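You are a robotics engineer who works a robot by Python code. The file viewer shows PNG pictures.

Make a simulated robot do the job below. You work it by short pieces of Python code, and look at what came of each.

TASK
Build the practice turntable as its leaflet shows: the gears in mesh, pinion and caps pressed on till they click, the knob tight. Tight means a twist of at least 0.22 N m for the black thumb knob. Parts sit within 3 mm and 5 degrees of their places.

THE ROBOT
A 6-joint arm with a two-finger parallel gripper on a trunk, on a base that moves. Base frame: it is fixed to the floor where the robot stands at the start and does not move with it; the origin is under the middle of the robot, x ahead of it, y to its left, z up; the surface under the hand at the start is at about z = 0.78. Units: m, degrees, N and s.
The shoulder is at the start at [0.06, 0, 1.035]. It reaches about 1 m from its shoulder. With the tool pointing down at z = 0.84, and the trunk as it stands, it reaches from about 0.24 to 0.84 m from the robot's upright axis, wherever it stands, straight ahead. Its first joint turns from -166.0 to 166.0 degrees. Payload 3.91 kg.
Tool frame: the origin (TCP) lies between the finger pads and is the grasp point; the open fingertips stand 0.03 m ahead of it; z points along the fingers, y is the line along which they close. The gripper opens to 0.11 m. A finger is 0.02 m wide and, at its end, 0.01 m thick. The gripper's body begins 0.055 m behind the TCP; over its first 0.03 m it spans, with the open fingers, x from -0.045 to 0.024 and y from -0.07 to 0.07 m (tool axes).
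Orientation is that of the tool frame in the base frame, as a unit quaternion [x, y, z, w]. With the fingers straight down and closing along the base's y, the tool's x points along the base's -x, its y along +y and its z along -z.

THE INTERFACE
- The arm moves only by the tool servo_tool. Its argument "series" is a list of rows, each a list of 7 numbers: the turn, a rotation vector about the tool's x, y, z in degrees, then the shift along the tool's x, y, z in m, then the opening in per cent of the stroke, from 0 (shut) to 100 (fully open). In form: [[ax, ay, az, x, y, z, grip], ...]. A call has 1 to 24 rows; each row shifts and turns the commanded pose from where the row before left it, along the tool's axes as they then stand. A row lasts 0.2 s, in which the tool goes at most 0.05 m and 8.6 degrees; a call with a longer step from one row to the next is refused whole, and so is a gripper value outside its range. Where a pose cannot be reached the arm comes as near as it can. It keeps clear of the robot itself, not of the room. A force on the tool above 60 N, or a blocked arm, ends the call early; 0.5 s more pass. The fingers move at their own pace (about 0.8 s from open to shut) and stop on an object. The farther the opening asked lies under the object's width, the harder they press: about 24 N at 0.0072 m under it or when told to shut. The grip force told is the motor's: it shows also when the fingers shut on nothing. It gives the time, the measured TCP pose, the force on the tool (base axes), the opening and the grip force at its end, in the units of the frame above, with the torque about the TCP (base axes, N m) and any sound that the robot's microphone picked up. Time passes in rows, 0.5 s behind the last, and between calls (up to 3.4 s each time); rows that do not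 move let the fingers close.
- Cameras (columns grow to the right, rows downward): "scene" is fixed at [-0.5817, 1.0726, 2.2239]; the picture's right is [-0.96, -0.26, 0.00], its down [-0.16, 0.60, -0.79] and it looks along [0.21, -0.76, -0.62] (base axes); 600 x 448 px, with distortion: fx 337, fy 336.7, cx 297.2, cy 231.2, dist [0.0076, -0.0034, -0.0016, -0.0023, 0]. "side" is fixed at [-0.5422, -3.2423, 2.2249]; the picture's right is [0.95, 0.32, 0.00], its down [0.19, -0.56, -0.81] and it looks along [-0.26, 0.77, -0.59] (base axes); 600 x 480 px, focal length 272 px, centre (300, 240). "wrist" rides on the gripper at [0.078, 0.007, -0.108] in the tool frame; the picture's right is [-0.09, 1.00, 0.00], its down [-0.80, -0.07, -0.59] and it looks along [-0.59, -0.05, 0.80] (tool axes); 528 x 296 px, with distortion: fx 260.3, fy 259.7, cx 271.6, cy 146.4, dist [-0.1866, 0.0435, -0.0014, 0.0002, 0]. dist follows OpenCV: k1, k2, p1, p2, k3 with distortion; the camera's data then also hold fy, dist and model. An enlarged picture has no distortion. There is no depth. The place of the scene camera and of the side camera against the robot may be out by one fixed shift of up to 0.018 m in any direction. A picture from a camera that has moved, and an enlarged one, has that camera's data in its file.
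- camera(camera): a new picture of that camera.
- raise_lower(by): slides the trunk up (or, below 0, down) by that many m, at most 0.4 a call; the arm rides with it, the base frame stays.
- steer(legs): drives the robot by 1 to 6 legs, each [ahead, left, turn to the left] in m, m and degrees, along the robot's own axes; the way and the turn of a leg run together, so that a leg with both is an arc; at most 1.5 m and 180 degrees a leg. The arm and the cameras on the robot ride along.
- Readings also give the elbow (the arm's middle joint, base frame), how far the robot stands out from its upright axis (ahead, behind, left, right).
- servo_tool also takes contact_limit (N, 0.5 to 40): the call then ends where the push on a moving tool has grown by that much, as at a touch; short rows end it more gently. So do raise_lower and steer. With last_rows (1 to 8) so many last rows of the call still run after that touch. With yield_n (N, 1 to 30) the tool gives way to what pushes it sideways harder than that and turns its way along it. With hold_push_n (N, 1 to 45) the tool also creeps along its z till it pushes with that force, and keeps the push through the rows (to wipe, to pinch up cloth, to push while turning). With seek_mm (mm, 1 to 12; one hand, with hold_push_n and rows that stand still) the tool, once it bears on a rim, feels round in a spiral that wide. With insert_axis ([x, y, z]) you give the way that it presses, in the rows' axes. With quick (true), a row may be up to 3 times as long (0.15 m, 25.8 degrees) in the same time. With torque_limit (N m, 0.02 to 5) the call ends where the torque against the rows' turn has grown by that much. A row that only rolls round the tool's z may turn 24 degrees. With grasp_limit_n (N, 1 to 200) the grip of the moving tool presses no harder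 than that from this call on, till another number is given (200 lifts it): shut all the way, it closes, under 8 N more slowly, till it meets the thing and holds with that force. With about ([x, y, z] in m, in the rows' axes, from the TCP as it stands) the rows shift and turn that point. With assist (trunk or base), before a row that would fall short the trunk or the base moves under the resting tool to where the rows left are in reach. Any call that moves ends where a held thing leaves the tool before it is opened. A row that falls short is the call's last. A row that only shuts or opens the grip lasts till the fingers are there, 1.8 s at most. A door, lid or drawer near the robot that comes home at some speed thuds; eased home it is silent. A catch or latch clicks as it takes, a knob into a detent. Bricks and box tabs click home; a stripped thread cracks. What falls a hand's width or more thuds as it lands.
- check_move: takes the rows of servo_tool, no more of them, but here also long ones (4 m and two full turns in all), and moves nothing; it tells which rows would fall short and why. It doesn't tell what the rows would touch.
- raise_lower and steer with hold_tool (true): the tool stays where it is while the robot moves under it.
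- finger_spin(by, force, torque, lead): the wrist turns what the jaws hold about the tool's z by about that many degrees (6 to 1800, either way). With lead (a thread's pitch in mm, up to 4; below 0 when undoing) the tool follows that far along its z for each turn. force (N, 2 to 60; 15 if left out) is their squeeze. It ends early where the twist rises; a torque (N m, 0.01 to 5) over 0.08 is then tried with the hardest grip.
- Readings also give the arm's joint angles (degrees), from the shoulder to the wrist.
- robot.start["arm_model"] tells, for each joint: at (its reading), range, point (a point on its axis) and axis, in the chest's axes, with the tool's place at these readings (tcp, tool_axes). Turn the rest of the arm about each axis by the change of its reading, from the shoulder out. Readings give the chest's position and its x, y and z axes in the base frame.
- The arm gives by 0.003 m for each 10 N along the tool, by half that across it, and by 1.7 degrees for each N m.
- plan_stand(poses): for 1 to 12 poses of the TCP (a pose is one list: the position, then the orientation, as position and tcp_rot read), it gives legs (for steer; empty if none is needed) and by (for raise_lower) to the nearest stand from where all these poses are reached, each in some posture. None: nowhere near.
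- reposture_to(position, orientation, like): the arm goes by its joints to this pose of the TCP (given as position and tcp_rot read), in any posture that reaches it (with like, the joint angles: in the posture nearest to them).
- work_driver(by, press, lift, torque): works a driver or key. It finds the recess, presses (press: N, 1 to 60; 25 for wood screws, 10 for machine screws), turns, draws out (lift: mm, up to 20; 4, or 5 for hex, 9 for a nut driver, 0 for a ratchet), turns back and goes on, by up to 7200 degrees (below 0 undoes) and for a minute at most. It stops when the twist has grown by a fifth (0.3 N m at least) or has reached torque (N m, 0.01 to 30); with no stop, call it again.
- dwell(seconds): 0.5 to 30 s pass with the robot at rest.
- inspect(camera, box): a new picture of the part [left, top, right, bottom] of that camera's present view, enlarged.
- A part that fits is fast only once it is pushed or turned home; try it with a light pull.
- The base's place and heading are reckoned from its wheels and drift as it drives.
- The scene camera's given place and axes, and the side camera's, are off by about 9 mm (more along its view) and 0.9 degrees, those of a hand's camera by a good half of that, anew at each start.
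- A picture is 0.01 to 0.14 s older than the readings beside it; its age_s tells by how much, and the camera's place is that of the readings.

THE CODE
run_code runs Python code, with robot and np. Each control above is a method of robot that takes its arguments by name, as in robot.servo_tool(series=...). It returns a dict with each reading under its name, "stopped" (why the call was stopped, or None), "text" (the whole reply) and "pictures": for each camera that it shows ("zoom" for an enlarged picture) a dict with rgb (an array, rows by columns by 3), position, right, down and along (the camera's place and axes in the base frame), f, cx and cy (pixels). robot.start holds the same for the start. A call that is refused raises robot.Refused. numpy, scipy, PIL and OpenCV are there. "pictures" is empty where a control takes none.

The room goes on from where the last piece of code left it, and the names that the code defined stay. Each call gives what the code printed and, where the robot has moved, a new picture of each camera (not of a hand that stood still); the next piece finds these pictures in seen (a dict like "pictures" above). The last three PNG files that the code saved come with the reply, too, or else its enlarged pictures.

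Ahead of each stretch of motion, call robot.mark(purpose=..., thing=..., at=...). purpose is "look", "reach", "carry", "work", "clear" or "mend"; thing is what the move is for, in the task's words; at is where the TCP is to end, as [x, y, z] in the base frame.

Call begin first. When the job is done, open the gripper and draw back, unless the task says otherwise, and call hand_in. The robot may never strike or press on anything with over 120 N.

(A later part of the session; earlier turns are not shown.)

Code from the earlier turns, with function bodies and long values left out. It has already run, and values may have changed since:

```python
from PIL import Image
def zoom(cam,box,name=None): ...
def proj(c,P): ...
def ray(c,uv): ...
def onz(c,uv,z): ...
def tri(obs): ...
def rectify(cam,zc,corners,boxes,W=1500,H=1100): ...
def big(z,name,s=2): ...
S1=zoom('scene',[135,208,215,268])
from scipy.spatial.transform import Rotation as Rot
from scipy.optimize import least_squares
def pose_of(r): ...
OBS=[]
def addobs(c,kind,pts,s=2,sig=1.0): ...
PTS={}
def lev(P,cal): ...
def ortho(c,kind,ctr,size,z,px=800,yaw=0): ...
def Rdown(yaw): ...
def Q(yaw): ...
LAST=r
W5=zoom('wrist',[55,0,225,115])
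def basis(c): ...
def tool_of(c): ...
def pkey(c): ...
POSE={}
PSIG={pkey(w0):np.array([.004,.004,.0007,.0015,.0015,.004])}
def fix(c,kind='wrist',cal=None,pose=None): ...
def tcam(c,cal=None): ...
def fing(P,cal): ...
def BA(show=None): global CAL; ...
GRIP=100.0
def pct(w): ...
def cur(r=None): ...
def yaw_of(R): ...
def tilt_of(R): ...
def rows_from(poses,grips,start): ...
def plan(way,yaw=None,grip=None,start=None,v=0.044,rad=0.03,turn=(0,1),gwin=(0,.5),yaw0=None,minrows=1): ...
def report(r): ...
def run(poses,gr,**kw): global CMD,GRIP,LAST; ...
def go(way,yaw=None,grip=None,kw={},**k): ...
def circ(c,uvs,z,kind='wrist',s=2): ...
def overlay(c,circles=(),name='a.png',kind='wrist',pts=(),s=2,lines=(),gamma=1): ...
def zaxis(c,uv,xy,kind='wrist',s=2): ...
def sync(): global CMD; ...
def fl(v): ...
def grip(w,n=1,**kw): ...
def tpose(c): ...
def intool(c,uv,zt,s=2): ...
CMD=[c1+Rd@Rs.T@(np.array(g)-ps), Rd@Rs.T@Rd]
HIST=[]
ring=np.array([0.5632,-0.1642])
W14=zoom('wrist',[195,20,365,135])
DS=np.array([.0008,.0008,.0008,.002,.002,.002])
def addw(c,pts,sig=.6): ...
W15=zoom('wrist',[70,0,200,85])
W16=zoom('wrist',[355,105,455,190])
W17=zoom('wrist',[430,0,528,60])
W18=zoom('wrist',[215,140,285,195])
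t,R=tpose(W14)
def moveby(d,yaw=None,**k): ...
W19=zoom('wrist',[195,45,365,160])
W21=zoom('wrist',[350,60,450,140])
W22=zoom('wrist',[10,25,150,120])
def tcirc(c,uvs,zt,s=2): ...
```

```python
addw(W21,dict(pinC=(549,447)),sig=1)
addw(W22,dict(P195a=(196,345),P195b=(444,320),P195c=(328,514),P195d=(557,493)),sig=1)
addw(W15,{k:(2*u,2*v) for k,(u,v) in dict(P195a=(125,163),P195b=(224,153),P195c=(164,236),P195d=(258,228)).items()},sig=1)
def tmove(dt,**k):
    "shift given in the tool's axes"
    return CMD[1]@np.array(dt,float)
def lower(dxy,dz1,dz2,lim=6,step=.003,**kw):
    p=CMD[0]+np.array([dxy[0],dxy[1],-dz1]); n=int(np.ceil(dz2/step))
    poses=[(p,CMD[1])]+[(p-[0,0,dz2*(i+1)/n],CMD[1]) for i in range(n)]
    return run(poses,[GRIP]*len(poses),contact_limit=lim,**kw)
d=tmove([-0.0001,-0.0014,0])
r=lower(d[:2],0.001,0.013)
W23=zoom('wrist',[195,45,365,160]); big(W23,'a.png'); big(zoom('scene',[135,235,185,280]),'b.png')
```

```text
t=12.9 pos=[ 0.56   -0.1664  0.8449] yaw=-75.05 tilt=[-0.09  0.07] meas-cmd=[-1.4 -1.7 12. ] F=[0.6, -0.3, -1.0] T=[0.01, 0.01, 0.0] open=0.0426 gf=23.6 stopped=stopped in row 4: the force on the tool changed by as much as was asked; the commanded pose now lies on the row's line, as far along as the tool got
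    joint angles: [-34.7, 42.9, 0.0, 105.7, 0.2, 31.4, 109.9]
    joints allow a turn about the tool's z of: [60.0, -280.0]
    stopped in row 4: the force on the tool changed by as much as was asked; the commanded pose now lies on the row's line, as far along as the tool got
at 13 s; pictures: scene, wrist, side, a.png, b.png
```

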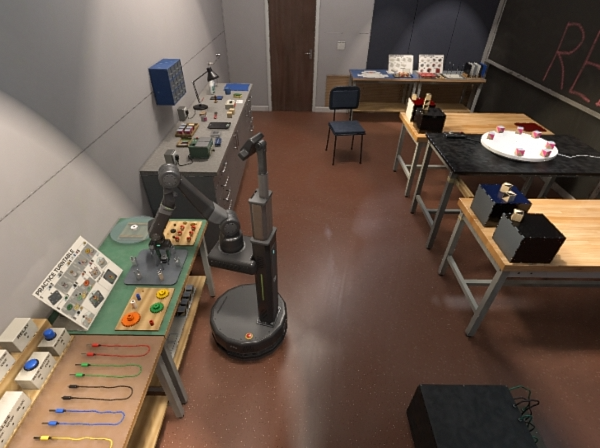

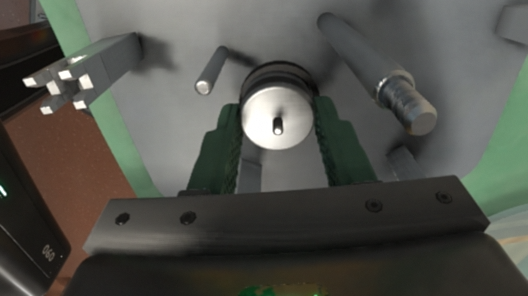

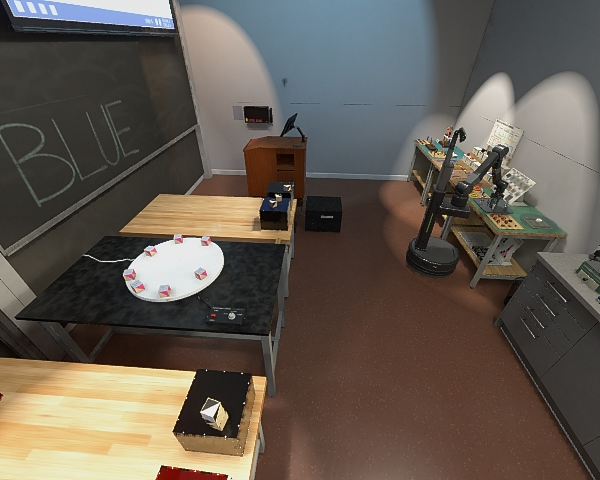

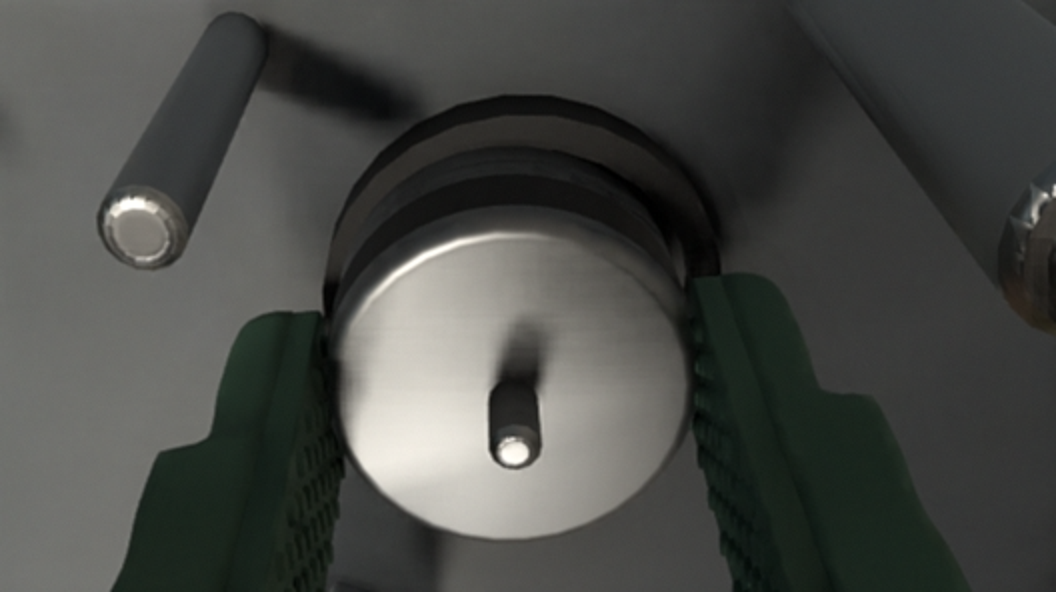

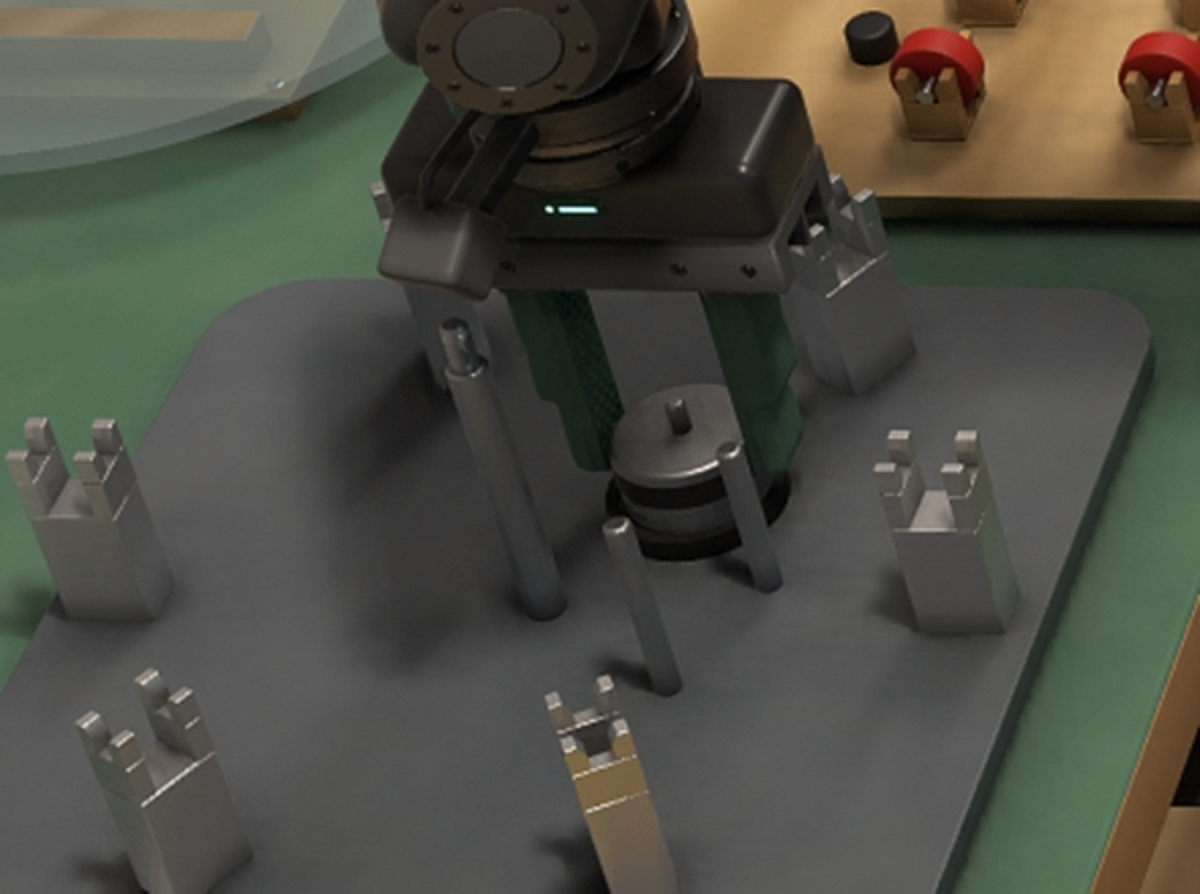

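```python
addw(W23,dict(pinY=(140,229)))
W24=zoom('wrist',[370,60,470,140]); big(W24,'a.png')
for zt in(.0445,.046): print(zt,tcirc(W23,[(322,295),(340,232),(392,153),(500,114),(580,122),(660,170),(720,270)],zt))
print(intool(W23,[(514,453)],0.0114))
print(LAST['text'])
print(robot.inspect(camera='wrist',box=[0,0,528,296])['text'])
```

```text
0.0445 (array([0.21, 1.62]), np.float64(25.87), array([ 0.03, -0.49,  0.58,  0.14, -0.1 , -0.56,  0.37]))
0.046 (array([-0.56,  1.61]), np.float64(26.12), array([ 0.03, -0.49,  0.59,  0.14, -0.1 , -0.57,  0.38]))
[[-0.0003 -0.0001  0.0114]]
time_s: 12.9
position: [0.56, -0.1664, 0.8449]
tcp_rot: [0.609, 0.793, 0.0, -0.001]
force: [0.6, -0.3, -1.0]
wrist_torque: [0.01, 0.01, 0.0]
opening: 0.0426
grip_force: 23.6
joint angles: [-34.7, 42.9, 0.0, 105.7, 0.2, 31.4, 109.9]
elbow: [0.4018, -0.1963, 1.3848]
joints allow a turn about the tool's z of: [60.0, -280.0]
trunk travel left (down, up): [-0.45, 0.09]
robot x, y, heading: [0.1328, -0.3414, -0.1]
stands out: [0.488, 0.28, 0.287, 0.28]
chest position: [0.1346, -0.3405, 1.0349]
chest axes: [[1.0, 0.0019, -0.0009], [-0.0019, 1.0, -0.0009], [0.0009, 0.0009, 1.0]]
stopped in row 4: the force on the tool changed by as much as was asked; the commanded pose now lies on the row's line, as far along as the tool got
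0.80 times; it has an f, cx and cy of its own
at 13 s; pictures: a.png
```

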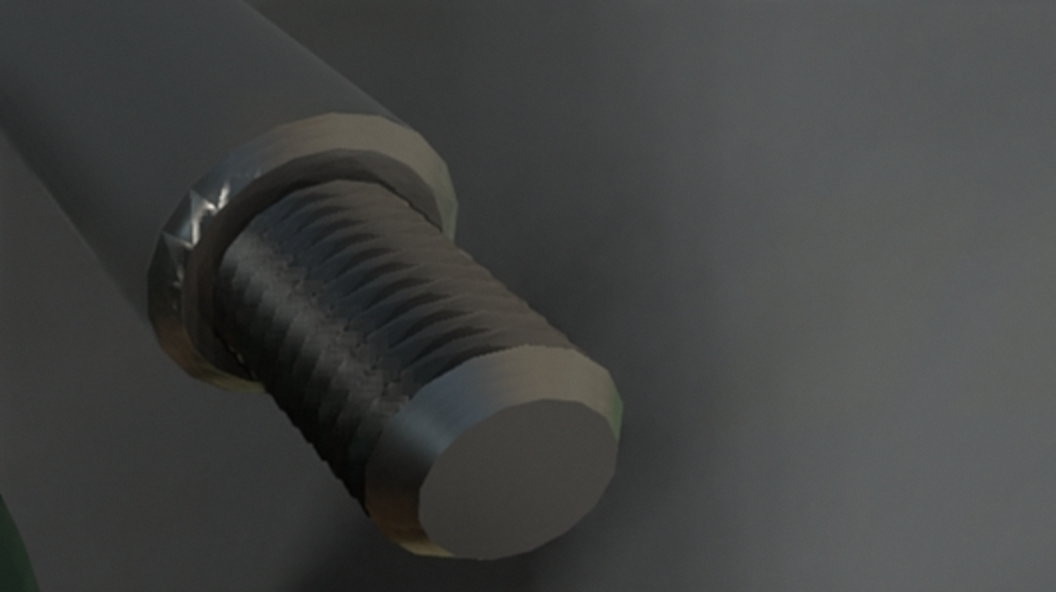

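```python
addw(W24,dict(pinC=(519,479)),sig=1)
def run(poses,gr,**kw):
    global LAST,CMD,GRIP
    rows=rows_from(poses,gr,CMD)
    for i in range(0,len(rows),24):
        prev=CMD
        r=robot.servo_tool(series=rows[i:i+24],**kw); LAST=r
        j=min(len(rows),i+24)-1
        CMD=[np.array(poses[j][0]),poses[j][1]]; GRIP=gr[j]
        p,R=cur(r)
        if r['stopped'] and 'seek_mm' not in kw:
            # commanded pose lies on the line of the rows
            ch=[prev]+list(poses[i:j+1]); best=None
            for a,b in zip(ch[:-1],ch[1:]):
                v=b[0]-a[0]; s=np.clip((p-a[0])@v/max(v@v,1e-12),0,1); q=a[0]+s*v; e=np.linalg.norm(p-q)
                if best is None or e<best[0]: best=(e,q,b[1])
            CMD=[best[1],Rot.from_euler('z',yaw_of(R)-yaw_of(best[2]),degrees=True).as_matrix()@best[2] if abs((yaw_of(R)-yaw_of(best[2])+180)%360-180)>.6 else best[2]]
        elif 'hold_push_n' in kw or 'yield_n' in kw:
            CMD=[p-np.array([0,0,max(0,r['force'][2])*0.0003]),CMD[1]]
        report(r); HIST.append((r['time_s'],CMD[0].copy(),p,r['joint angles']))
        if r['stopped']: break
    return r
CMD=[np.array([0.5614,-0.1647,0.8449]),Rdown(-75)]
def seek(mm=3,push=10,n=2,**kw):
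    return run([(CMD[0],CMD[1])]*n,[GRIP]*n,hold_push_n=push,seek_mm=mm,**kw)
robot.mark(purpose='work',thing='motor',at=[0.5629,-0.165,0.838])
r=moveby(tmove([0,0.0013,-0.0003]))
r=seek(3,10)
W25=zoom('wrist',[195,45,365,160]); big(W25,'a.png'); big(zoom('scene',[135,235,185,280]),'b.png')
```

```text
t=13.6 pos=[ 0.5622 -0.165   0.8439] yaw=-75.05 tilt=[-0.09  0.07] meas-cmd=[-0.5 -0.6 -1.3] F=[-0.4, -0.9, -1.1] T=[-0.07, -0.02, 0.0] open=0.0426 gf=23.8 stopped=None
    joint angles: [-34.7, 43.0, 0.0, 105.5, 0.2, 31.5, 109.9]
    joints allow a turn about the tool's z of: [60.0, -280.0]
t=16.0 pos=[ 0.5634 -0.1648  0.837 ] yaw=-75.37 tilt=[ 0.11 -0.23] meas-cmd=[0. 0. 0.] F=[-0.5, -0.6, -0.3] T=[-0.05, 0.04, -0.02] open=0.0426 gf=24.1 stopped=stopped in row 2: it sank and bears again, or is held from two sides; the commanded pose is now the measured one
    mean force: [0.42, -0.94, 4.22]
    joint angles: [-34.7, 44.1, 0.0, 105.5, -0.3, 30.4, 110.3]
    joints allow a turn about the tool's z of: [60.0, -280.0]
    the tool went since the first touch: [0.0007, 0.0004, -0.0068]
    stopped in row 2: it sank and bears again, or is held from two sides; the commanded pose is now the measured one
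at 16 s; pictures: scene, wrist, side, a.png, b.png
```

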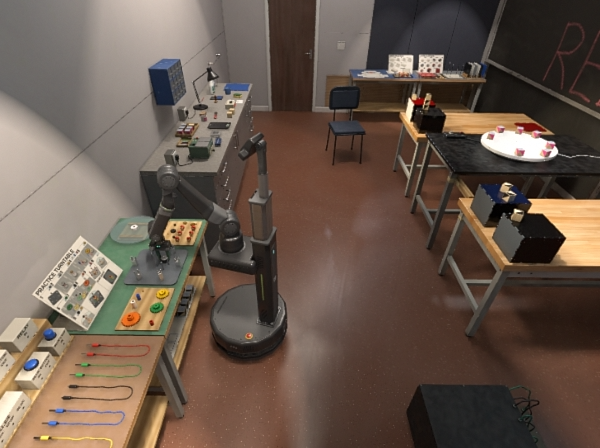

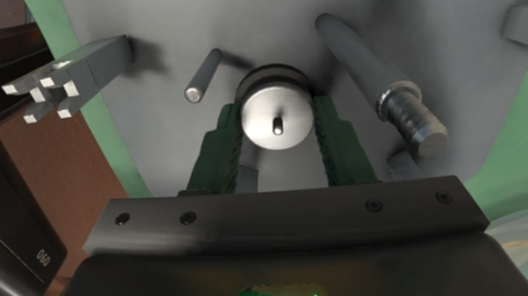

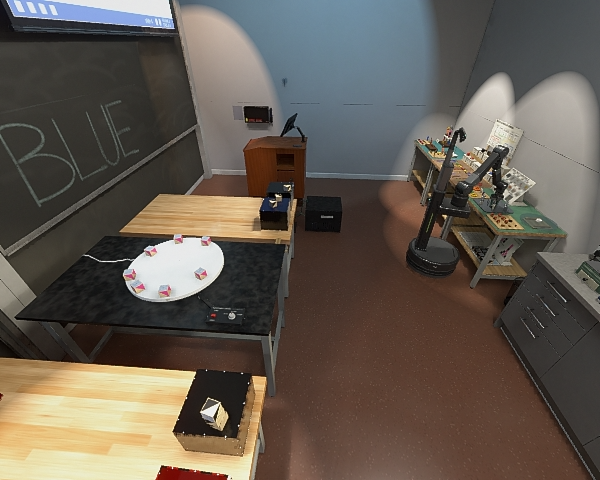

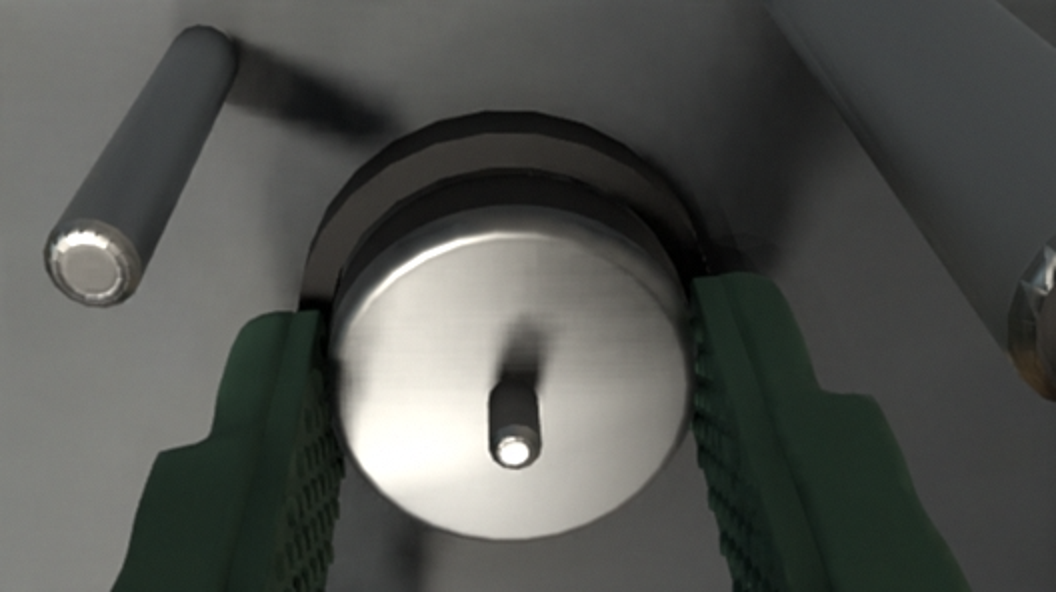

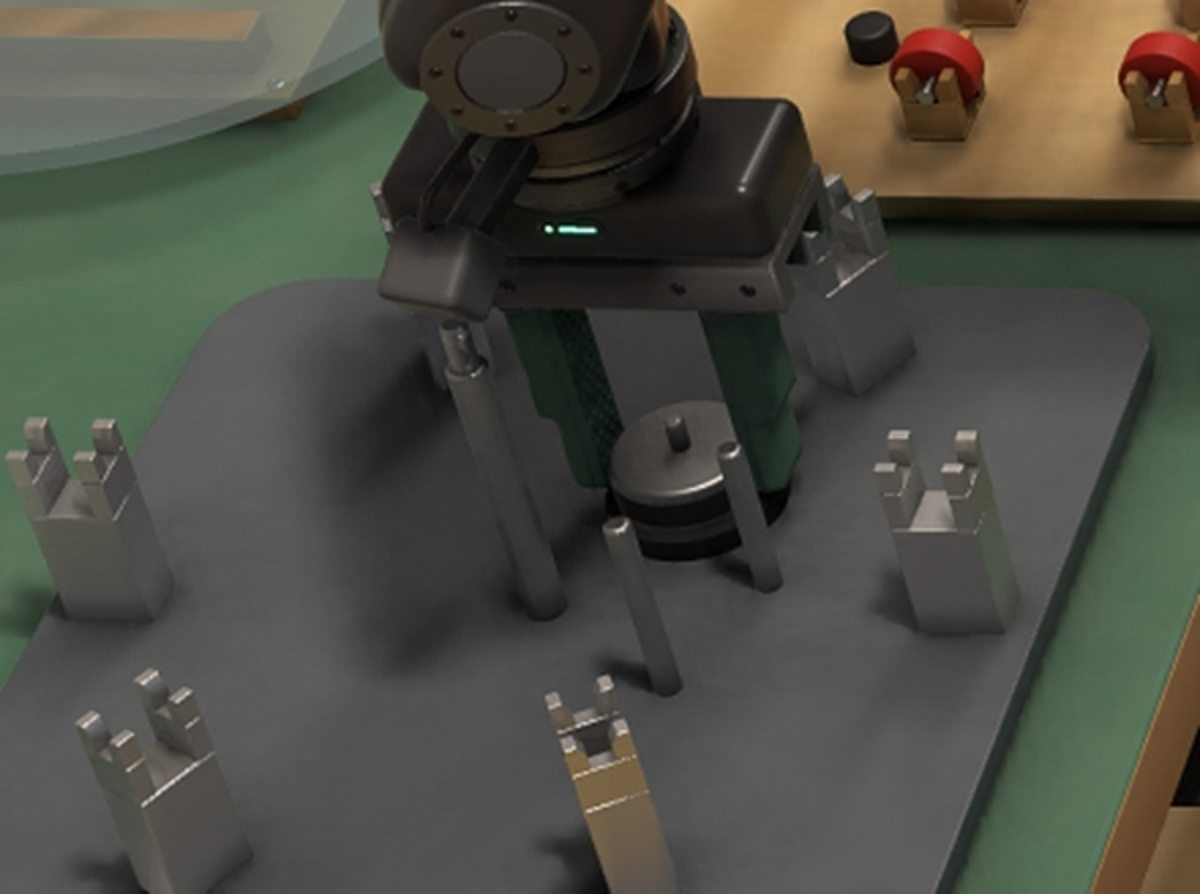

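```python
CMD=list(cur())
addw(W25,dict(pinY=(91,268)))
W26=zoom('wrist',[380,85,480,165]); W27=zoom('wrist',[0,30,140,130])
def orth(c,kind,ctr,size,z,px=700,name=None,yaw=0):
    im=ortho(c,kind,ctr,size,z,px,yaw)
    if name: Image.fromarray(im).save(name)
    return im
a=orth(W5,'wrist',[0.62,-0.47],0.24,0.799,800,'a.png')
big(W26,'b.png'); big(W27,'c.png')
print('peg',tri([(fix(W5),np.array([245,182])/2),(fix(S1,'scene'),np.array([909,230])/2)]))
```

```text
peg (array([ 0.5669, -0.5518,  0.7951]), [array([-0.4, -0.1]), array([-0.2,  0.2])])
at 16 s; pictures: a.png, b.png, c.png
```

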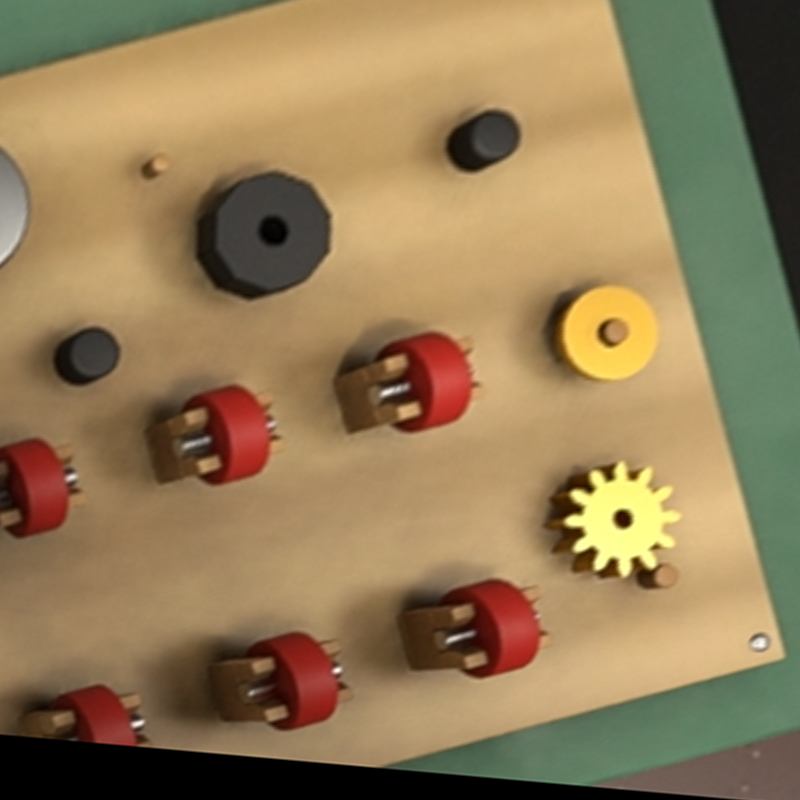

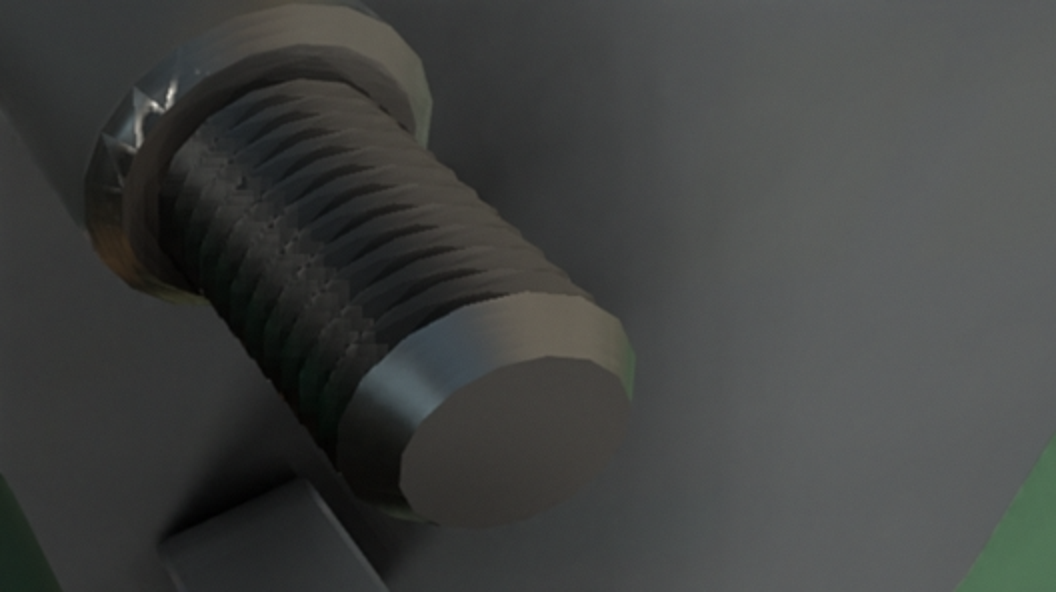

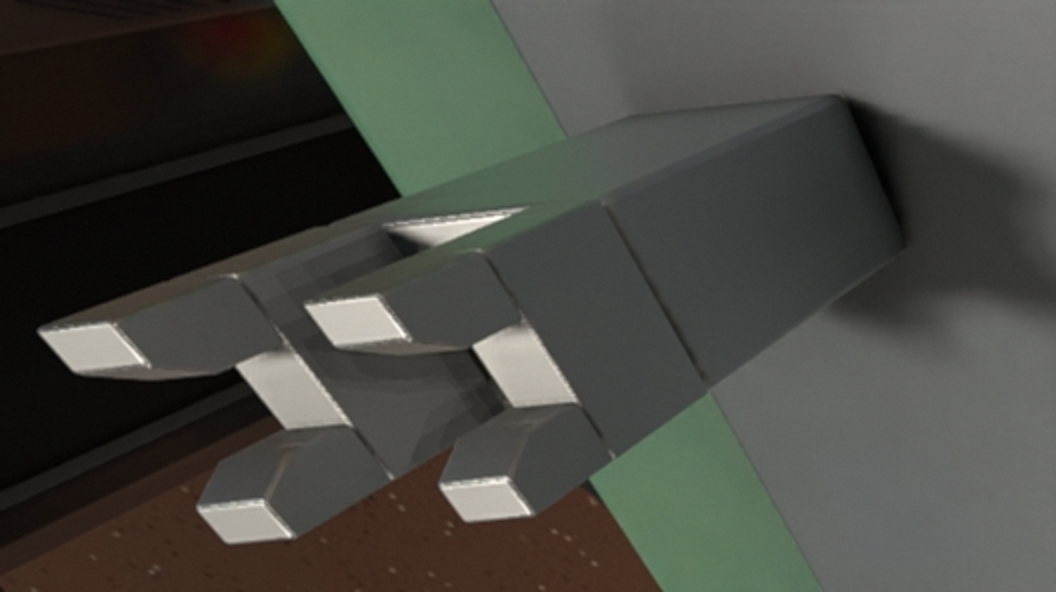

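```python
addw(W26,dict(pinC=(517,442)),sig=1)
addw(W27,dict(P195a=(93,348),P195b=(359,321),P195c=(247,522),P195d=(487,500)),sig=1)
import inspect as _i
_old=run
def run(poses,gr,**kw):
    global CMD
    r=_old(poses,gr,**kw)
    if 'now the measured one' in r['text']: CMD=list(cur(r))
    return r
def release(w):
    return [(CMD[0].copy(),CMD[1])],[pct(w)]
robot.mark(purpose='clear',thing='motor',at=[0.563,-0.165,0.92])
r=grip(0.052)
p=PTS['pinion']; tgt=[p[0],p[1],0.852]
robot.mark(purpose='reach',thing='pinion',at=fl(tgt))
r=go([[*CMD[0][:2],0.935],[p[0],p[1],0.92],tgt],-105,0.045,turn=(.2,.85),gwin=(.3,1),rad=.04)
W28=zoom('wrist',[195,45,365,160]); big(W28,'a.png')
```

```text
t=17.0 pos=[ 0.5632 -0.1647  0.8367] yaw=-75.21 tilt=[ 0.02 -0.16] meas-cmd=[-0.2  0.1 -0.3] F=[-0.4, -0.5, 0.1] T=[-0.04, 0.03, 0.01] open=0.0516 gf=0.0 stopped=None
    mean force: [-0.38, -0.01, 0.44]
    joint angles: [-34.6, 44.2, 0.0, 105.5, -0.3, 30.4, 110.3]
    joints allow a turn about the tool's z of: [60.0, -280.0]
t=20.1 pos=[ 0.5846 -0.5436  0.8513] yaw=-104.86 tilt=[-0.01  0.57] meas-cmd=[ 0.4 -6.3 -0.7] F=[-0.5, -0.2, 0.9] T=[0.0, -0.01, 0.02] open=0.0444 gf=0.1 stopped=None
    joint angles: [19.1, 44.2, 0.0, 99.8, 0.8, 36.1, 85.1]
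    joints allow a turn about the tool's z of: [80.0, -250.0]
at 20 s; pictures: scene, wrist, side, a.png
```

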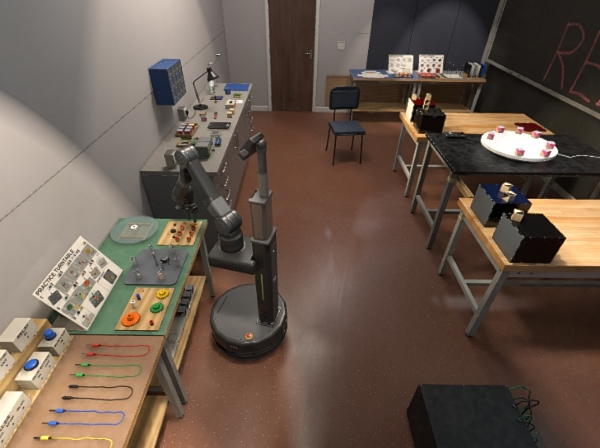

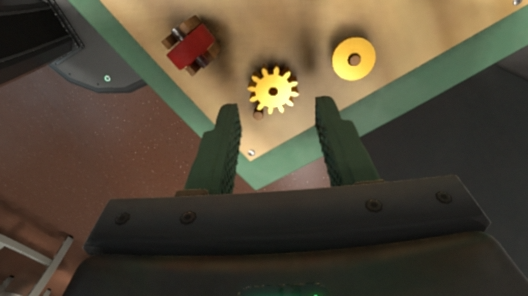

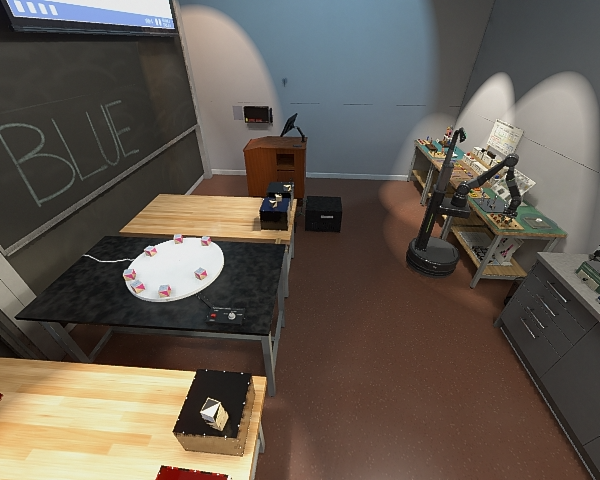

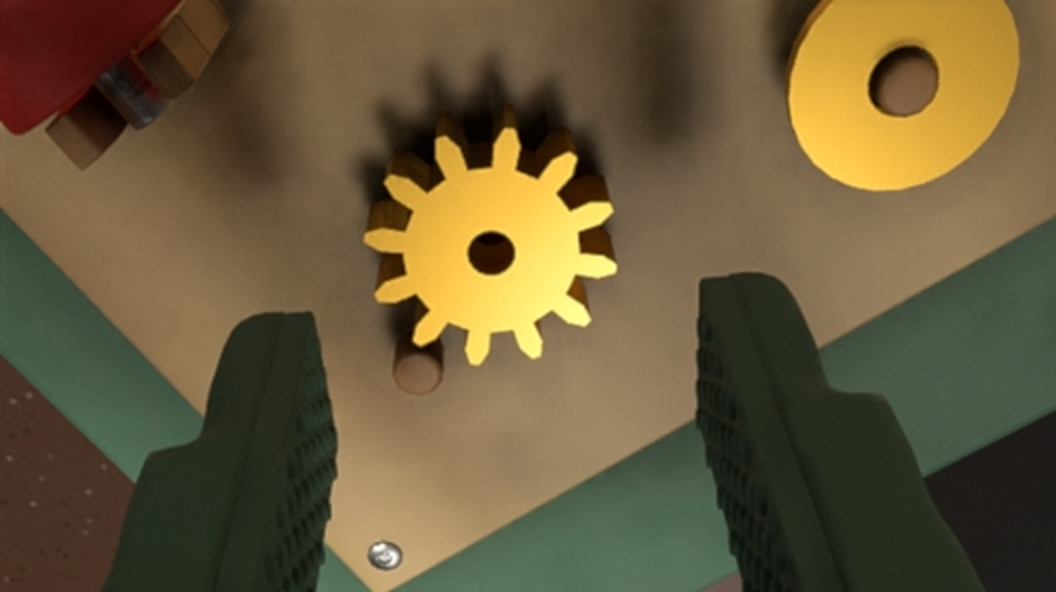

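```python
Wn=zoom('wrist',[195,45,365,160])
for c in (LAST['pictures']['wrist'],W28,seen['wrist'],Wn):
    t,R=tool_of(c); print(t,tilt_of(R),yaw_of(R),c['age_s'])
print(LAST['text'])
addw(Wn,dict(pinion=(491,253),A4=(385,555),washer=(907,82)))
W29=zoom('wrist',[470,0,528,35]); big(W29,'a.png'); big(Wn,'b.png')
```

```text
Traceback (most recent call last):
  File "code28", line 3, in <module>
    for c in (LAST['pictures']['wrist'],W28,seen['wrist'],Wn):
              ~~~~~~~~~~~~~~~~^^^^^^^^^
KeyError: 'wrist'
at 20 s; pictures: 079_zoom.png
```

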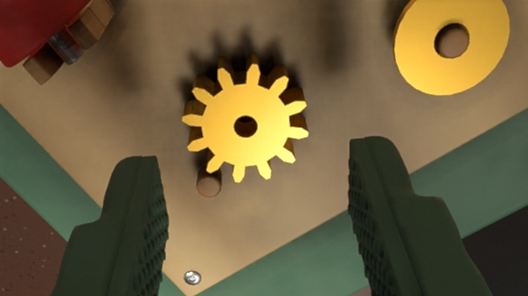

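```python
for c in (W28,seen['wrist'],Wn):
    t,R=tool_of(c); print(t,tilt_of(R),yaw_of(R),c['age_s'])
print(LAST['text'])
addw(Wn,dict(pinion=(491,253),A4=(385,555),washer=(907,82)))
W29=zoom('wrist',[470,0,528,35]); big(W29,'a.png')
print(np.abs(Wn['rgb'].astype(int)-W28['rgb']).mean())
for h in HIST: print(h)
```

```text
[ 0.5833 -0.5429  0.8512] [0.0488 0.5429] -104.68078147731805 0.031
[ 0.5833 -0.5429  0.8512] [0.0488 0.5429] -104.68078147731805 0.031
[ 0.5833 -0.5429  0.8512] [0.0488 0.5429] -104.68078147731805 0.031
time_s: 20.1
position: [0.5846, -0.5436, 0.8513]
tcp_rot: [0.793, 0.61, 0.003, -0.004]
force: [-0.5, -0.2, 0.9]
wrist_torque: [0.0, -0.01, 0.02]
opening: 0.0444
grip_force: 0.1
joint angles: [19.1, 44.2, 0.0, 99.8, 0.8, 36.1, 85.1]
elbow: [0.4423, -0.4301, 1.3788]
joints allow a turn about the tool's z of: [80.0, -250.0]
trunk travel left (down, up): [-0.45, 0.09]
robot x, y, heading: [0.1328, -0.3414, -0.1]
stands out: [0.529, 0.28, 0.28, 0.28]
chest position: [0.1356, -0.3426, 1.0353]
chest axes: [[1.0, 0.0018, -0.0011], [-0.0018, 1.0, 0.0007], [0.0011, -0.0007, 1.0]]
4.46112732050232
(13.6, array([ 0.5627, -0.1644,  0.8452]), array([ 0.5622, -0.165 ,  0.8439]), [-34.7, 43.0, 0.0, 105.5, 0.2, 31.5, 109.9])
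(16.0, array([ 0.5634, -0.1648,  0.837 ]), array([ 0.5634, -0.1648,  0.837 ]), [-34.7, 44.1, 0.0, 105.5, -0.3, 30.4, 110.3])
(17.0, array([ 0.5634, -0.1648,  0.837 ]), array([ 0.5632, -0.1647,  0.8367]), [-34.6, 44.2, 0.0, 105.5, -0.3, 30.4, 110.3])
(20.1, array([ 0.5842, -0.5373,  0.852 ]), array([ 0.5846, -0.5436,  0.8513]), [19.1, 44.2, 0.0, 99.8, 0.8, 36.1, 85.1])
at 20 s; pictures: a.png
```

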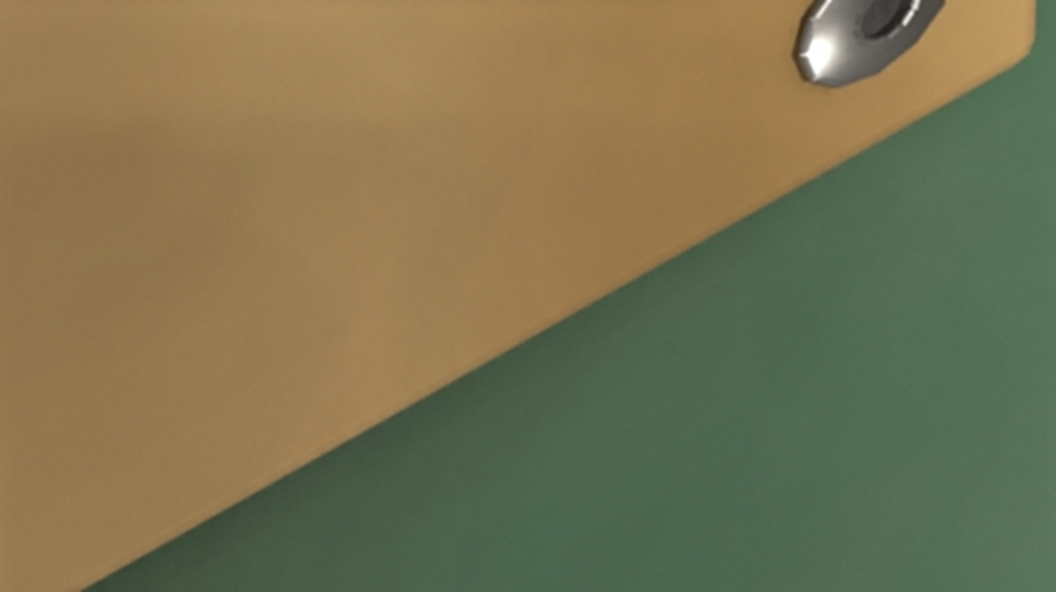

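```python
addw(W29,dict(A3=(886,8)),sig=2)
def BAq(show,last=1):
    import io,contextlib
    b=io.StringIO()
    with contextlib.redirect_stdout(b): BA(show)
    print('\n'.join(l for l in b.getvalue().split('\n') if not l.startswith(' pose')))
BAq(['pinion','washer','pinC','pinY','pinG','A4','P195a','P195b','P195c','P195d'])
t,R=tpose(Wn); print(t,tool_of(Wn)[0])
tips=np.array([(506,126),(572,155),(613,209),(617,268),(588,324),(536,358),(476,365),(417,345),(376,297),(364,237),(386,179),(439,136)])
def teeth(c,tips,z,N,kind='wrist'):
    P=onz(fix(c,kind),np.array(tips)/2,z); ctr,rr,_=circ(c,tips,z,kind)
    a=np.arctan2(P[:,1]-ctr[1],P[:,0]-ctr[0]); ph=np.angle(np.exp(1j*N*a).mean())/N
    return ctr,rr,np.degrees(ph)%(360/N),abs(np.exp(1j*N*a).mean())
print(teeth(Wn,tips,PTS['pinion'][2],12))
p=PTS['pinion']
robot.mark(purpose='reach',thing='pinion',at=[float(p[0]),float(p[1]),0.821])
r=moveby(np.array([p[0],p[1],0.833])-t,minrows=2)
W30=zoom('wrist',[195,45,365,160]); big(W30,'a.png'); print(tool_of(W30)[0])
```

```text
wrist mount (tool mm) [-0.056  -4.6191  1.84  ] [-0.0138  0.249   0.3826] sd [0.3717 0.5383 1.0659] [0.1163 0.1089 0.1233] cost 25.6
A4 [ 0.5471 -0.5862  0.789 ] sd [0.8 1.  1.2] si0.6 wr0.3 wr0.2
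P195a [ 0.4462 -0.1391  0.8599] sd [1.2 0.8 1.4] wr0.8 wr0.5 wr0.4
P195b [ 0.4654 -0.134   0.8598] sd [1.  0.8 1.5] wr0.4 wr0.0 wr0.4
P195c [ 0.4494 -0.1532  0.8594] sd [1.1 0.9 1.5] wr0.3 wr0.6 wr0.4
P195d [ 0.469  -0.1479  0.8598] sd [1.  0.9 1.5] wr0.2 wr0.7 wr0.5
pinC [ 0.5811 -0.1107  0.9068] sd [0.5 0.6 1.1] sc0.6 sc0.5 si1.2 wr0.6 wr0.4 wr0.3 wr0.3 wr0.1 wr0.1
pinG [ 0.5268 -0.0913  0.8587] sd [0.8 1.  1.4] sc0.4 sc0.2 si0.6 wr0.3
pinY [ 0.5223 -0.1384  0.8482] sd [0.5 0.7 1.2] sc0.2 sc0.4 si0.7 wr0.1 wr0.4 wr0.7 wr0.1 wr0.3
pinion [ 0.5836 -0.537   0.7991] sd [0.7 1.  1.3] sc0.6 si0.4 wr0.1 wr0.3 wr0.2
washer [ 0.639  -0.5321  0.8024] sd [0.7 1.  1.3] sc0.3 si1.0 wr0.5 wr0.3 wr0.1

[ 0.5839 -0.5428  0.8515] [ 0.5833 -0.5429  0.8512]
(array([ 0.5836, -0.537 ]), np.float64(0.017130835229890666), np.float64(2.542234670448069), np.float64(0.9893371915183465))
t=21.1 pos=[ 0.584  -0.5347  0.8308] yaw=-104.86 tilt=[-0.01  0.57] meas-cmd=[ 0.1 -3.2 -2.7] F=[-0.8, 0.2, 1.0] T=[0.0, 0.01, 0.01] open=0.0444 gf=0.0 stopped=None
    joint angles: [18.1, 46.4, 0.0, 100.6, 0.8, 33.1, 86.1]
    joints allow a turn about the tool's z of: [80.0, -260.0]
[ 0.5842 -0.5334  0.8317]
at 21 s; pictures: scene, wrist, side, a.png
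```

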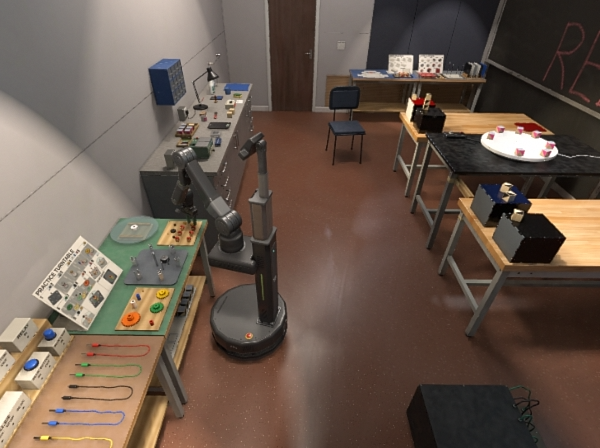

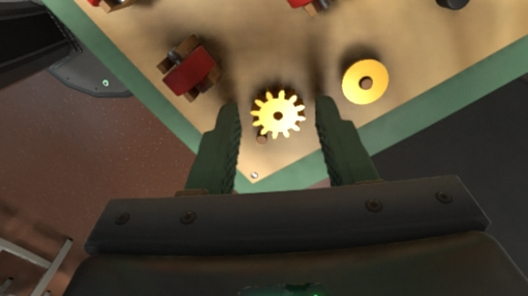

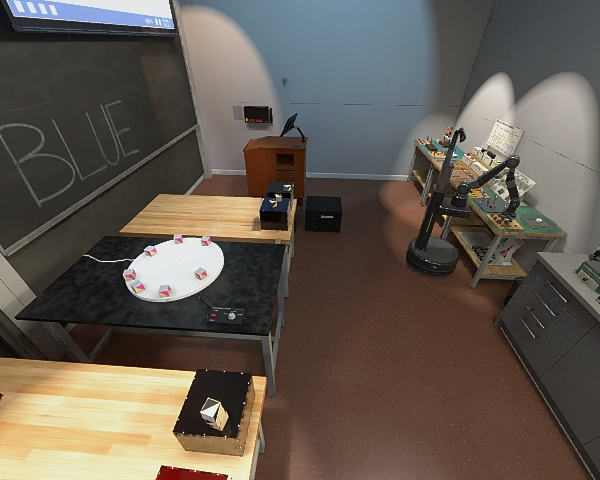

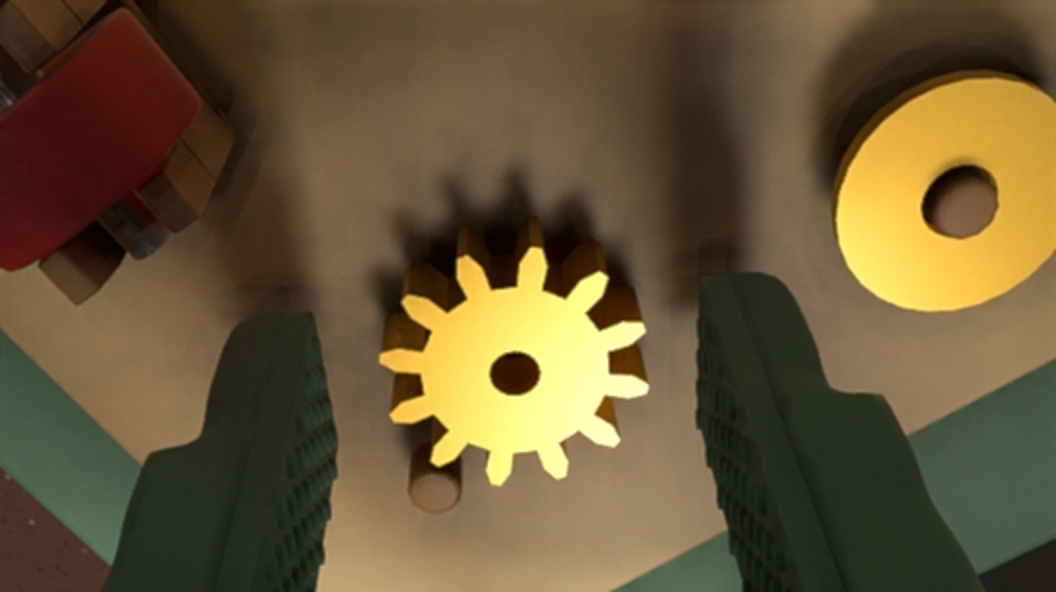

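```python
addw(W30,dict(pinion=(515,373),washer=(963,202)))
def solvepose(c):
    "quick fit of one hand pose from known points"
    k=pkey(c); os=[o for o in OBS if o[1]=='wrist' and pkey(o[0])==k and o[2] in PTS]
    def f(e): return np.concatenate([(proj(fix(o[0],'wrist',None,{k:e}),PTS[o[2]])[0]-o[3])/o[4] for o in os]+[e/DS])
    POSE[k]=least_squares(f,np.zeros(6),x_scale=1e-3).x
    return tpose(c)
t,R=solvepose(W30); print(t,tool_of(W30)[0])
def ease(d,dyaw=0,w=(.3,.35,.2,.1,.05),g=None,**kw):
    s=np.cumsum(w)/np.sum(w)
    poses=[(CMD[0]+np.array(d)*k,Rot.from_euler('z',dyaw*k,degrees=True).as_matrix()@CMD[1]) for k in s]
    return run(poses,[GRIP if g is None else pct(g)]*len(poses),**kw)
d=np.array([p[0],p[1]+.0005,0.8215])-t; print(d)
r=ease(d,2.0)
W31=zoom('wrist',[195,45,365,160]); big(W31,'a.png'); print(tool_of(W31)[0])
```

```text
[ 0.5839 -0.5344  0.8327] [ 0.5842 -0.5334  0.8317]
[-0.0003 -0.0021 -0.0112]
t=22.8 pos=[ 0.5829 -0.5356  0.8196] yaw=-102.82 tilt=[-0.14  0.18] meas-cmd=[-0.7 -2.  -2.7] F=[0.1, -0.7, 0.7] T=[0.0, -0.05, 0.0] open=0.0446 gf=0.1 stopped=None
    joint angles: [18.0, 48.0, 0.0, 100.9, 0.4, 31.3, 84.6]
    joints allow a turn about the tool's z of: [80.0, -250.0]
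[ 0.5828 -0.5344  0.82  ]
at 23 s; pictures: scene, wrist, side, a.png
```

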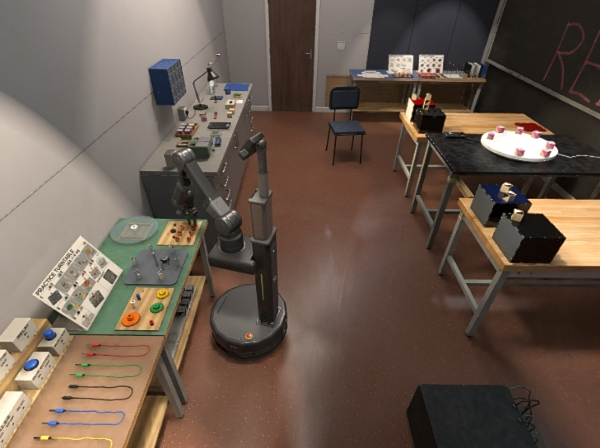

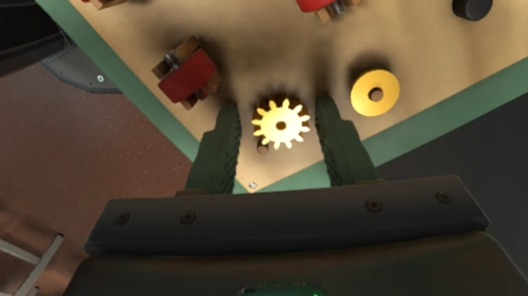

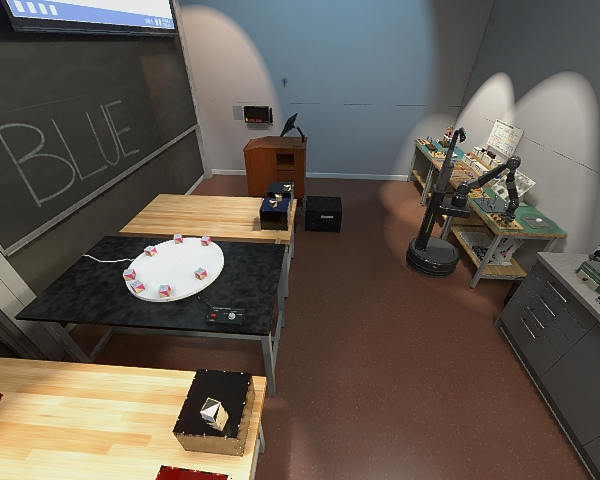

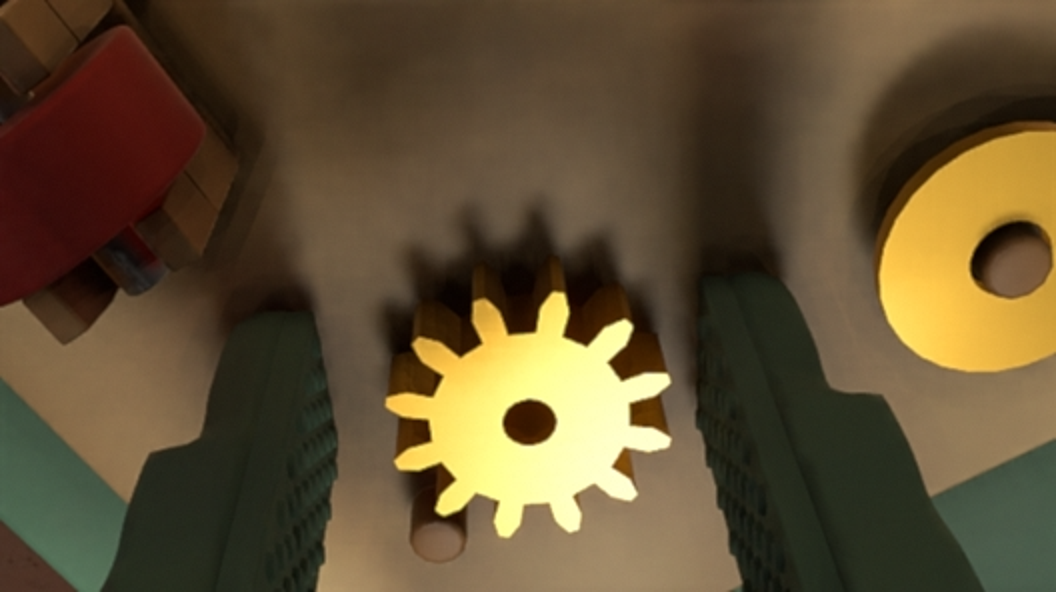

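```python
addw(W31,dict(pinion=(529,422),washer=(1014,260)))
t31,R31=solvepose(W31); print('pinion in tool',R31.T@(PTS['pinion']-t31))
t,R=tpose(W25); shaft=t+R@intool(W25,[(514,453)],0.0114)[0]; print('shaft',shaft)
def plan(way,yaw=None,grip=None,start=None,v=0.044,rad=0.03,turn=(0,1),gwin=(0,.5),yaw0=None,tail=(.55,.3,.15,.06)):
    p,R=start or CMD
    pts=[np.array(p)]+[np.array(w,float) for w in way]
    dense=[pts[0]]
    for i in range(1,len(pts)-1):
        a,b,c=pts[i-1],pts[i],pts[i+1]; la,lc=np.linalg.norm(a-b),np.linalg.norm(c-b)
        ra=min(rad,la*(.5 if i>1 else .6)); rc=min(rad,lc*(.5 if i<len(pts)-2 else .6))
        s=b+(a-b)/la*ra; e=b+(c-b)/lc*rc
        for t in np.linspace(0,1,12): dense.append((1-t)**2*s+2*t*(1-t)*b+t*t*e)
    dense.append(pts[-1]); dense=np.array(dense)
    L=np.r_[0,np.cumsum(np.linalg.norm(np.diff(dense,axis=0),axis=1))]
    y0=yaw_of(R)
    if yaw0 is not None: y0+=360*round((yaw0-y0)/360)
    y1=y0 if yaw is None else yaw
    E0=Rot.from_matrix(R@Rdown(y0).T).as_rotvec()
    g1=GRIP if grip is None else pct(grip)
    ss=np.linspace(0,1,600); dy=abs(y1-y0)
    rate=np.maximum(L[-1]/v+1e-6,np.where((ss>=turn[0])&(ss<=turn[1]),dy/(turn[1]-turn[0])/8.0,0))
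    T=np.r_[0,np.cumsum((rate[1:]+rate[:-1])/2*np.diff(ss))]
    head=[.25,.6]
    w=np.array(head+[1.]*max(0,int(np.ceil(T[-1]-sum(head)-sum(tail))))+list(tail))
    s=np.interp(np.cumsum(w)/w.sum()*T[-1],T,ss)
    poses=[];gr=[]
    for k in s:
        q=np.array([np.interp(k*L[-1],L,dense[:,j]) for j in range(3)]) if L[-1]>0 else dense[0]
        f=np.clip((k-turn[0])/(turn[1]-turn[0]),0,1)
        poses.append((q,Rot.from_rotvec(E0*(1-k)).as_matrix()@Rdown(y0+(y1-y0)*f)))
        gr.append(g1 if k>=gwin[0] else GRIP)
    return poses,gr
r=grip(0.024)
W32=zoom('wrist',[215,75,345,160])
assert 0.029<r['opening']<0.036
tgt=[shaft[0],shaft[1],0.8675]
robot.mark(purpose='carry',thing='pinion',at=fl(tgt))
r=go([[*CMD[0][:2],0.925],[shaft[0],shaft[1],0.935],tgt],-75,turn=(.2,.8),rad=.04)
W33=zoom('wrist',[180,45,380,160]); big(W33,'a.png'); big(W32,'b.png'); print(tool_of(W33)[0])
```

```text
pinion in tool [-0.0027  0.0017  0.0217]
shaft [ 0.5628 -0.1647  0.8264]
t=23.6 pos=[ 0.5825 -0.5353  0.8197] yaw=-102.82 tilt=[-0.3  0.2] meas-cmd=[-1.1 -1.7 -2.6] F=[-0.3, -0.3, 2.3] T=[-0.03, 0.04, 0.0] open=0.0324 gf=20.8 stopped=None
    mean force: [-0.24, -0.36, 1.9]
    joint angles: [17.9, 48.0, 0.0, 100.9, 0.3, 31.4, 84.7]
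    joints allow a turn about the tool's z of: [80.0, -250.0]
t=27.7 pos=[ 0.5615 -0.167   0.8668] yaw=-74.89 tilt=[0.05 0.25] meas-cmd=[-1.3 -2.3 -0.7] F=[-0.7, 0.0, -0.4] T=[0.01, -0.02, 0.0] open=0.0324 gf=21.1 stopped=None
    joint angles: [-34.6, 39.7, 0.0, 105.5, 0.5, 34.5, 109.2]
    joints allow a turn about the tool's z of: [60.0, -280.0]
[ 0.5598 -0.1647  0.8674]
at 28 s; pictures: scene, wrist, side, a.png, b.png
```

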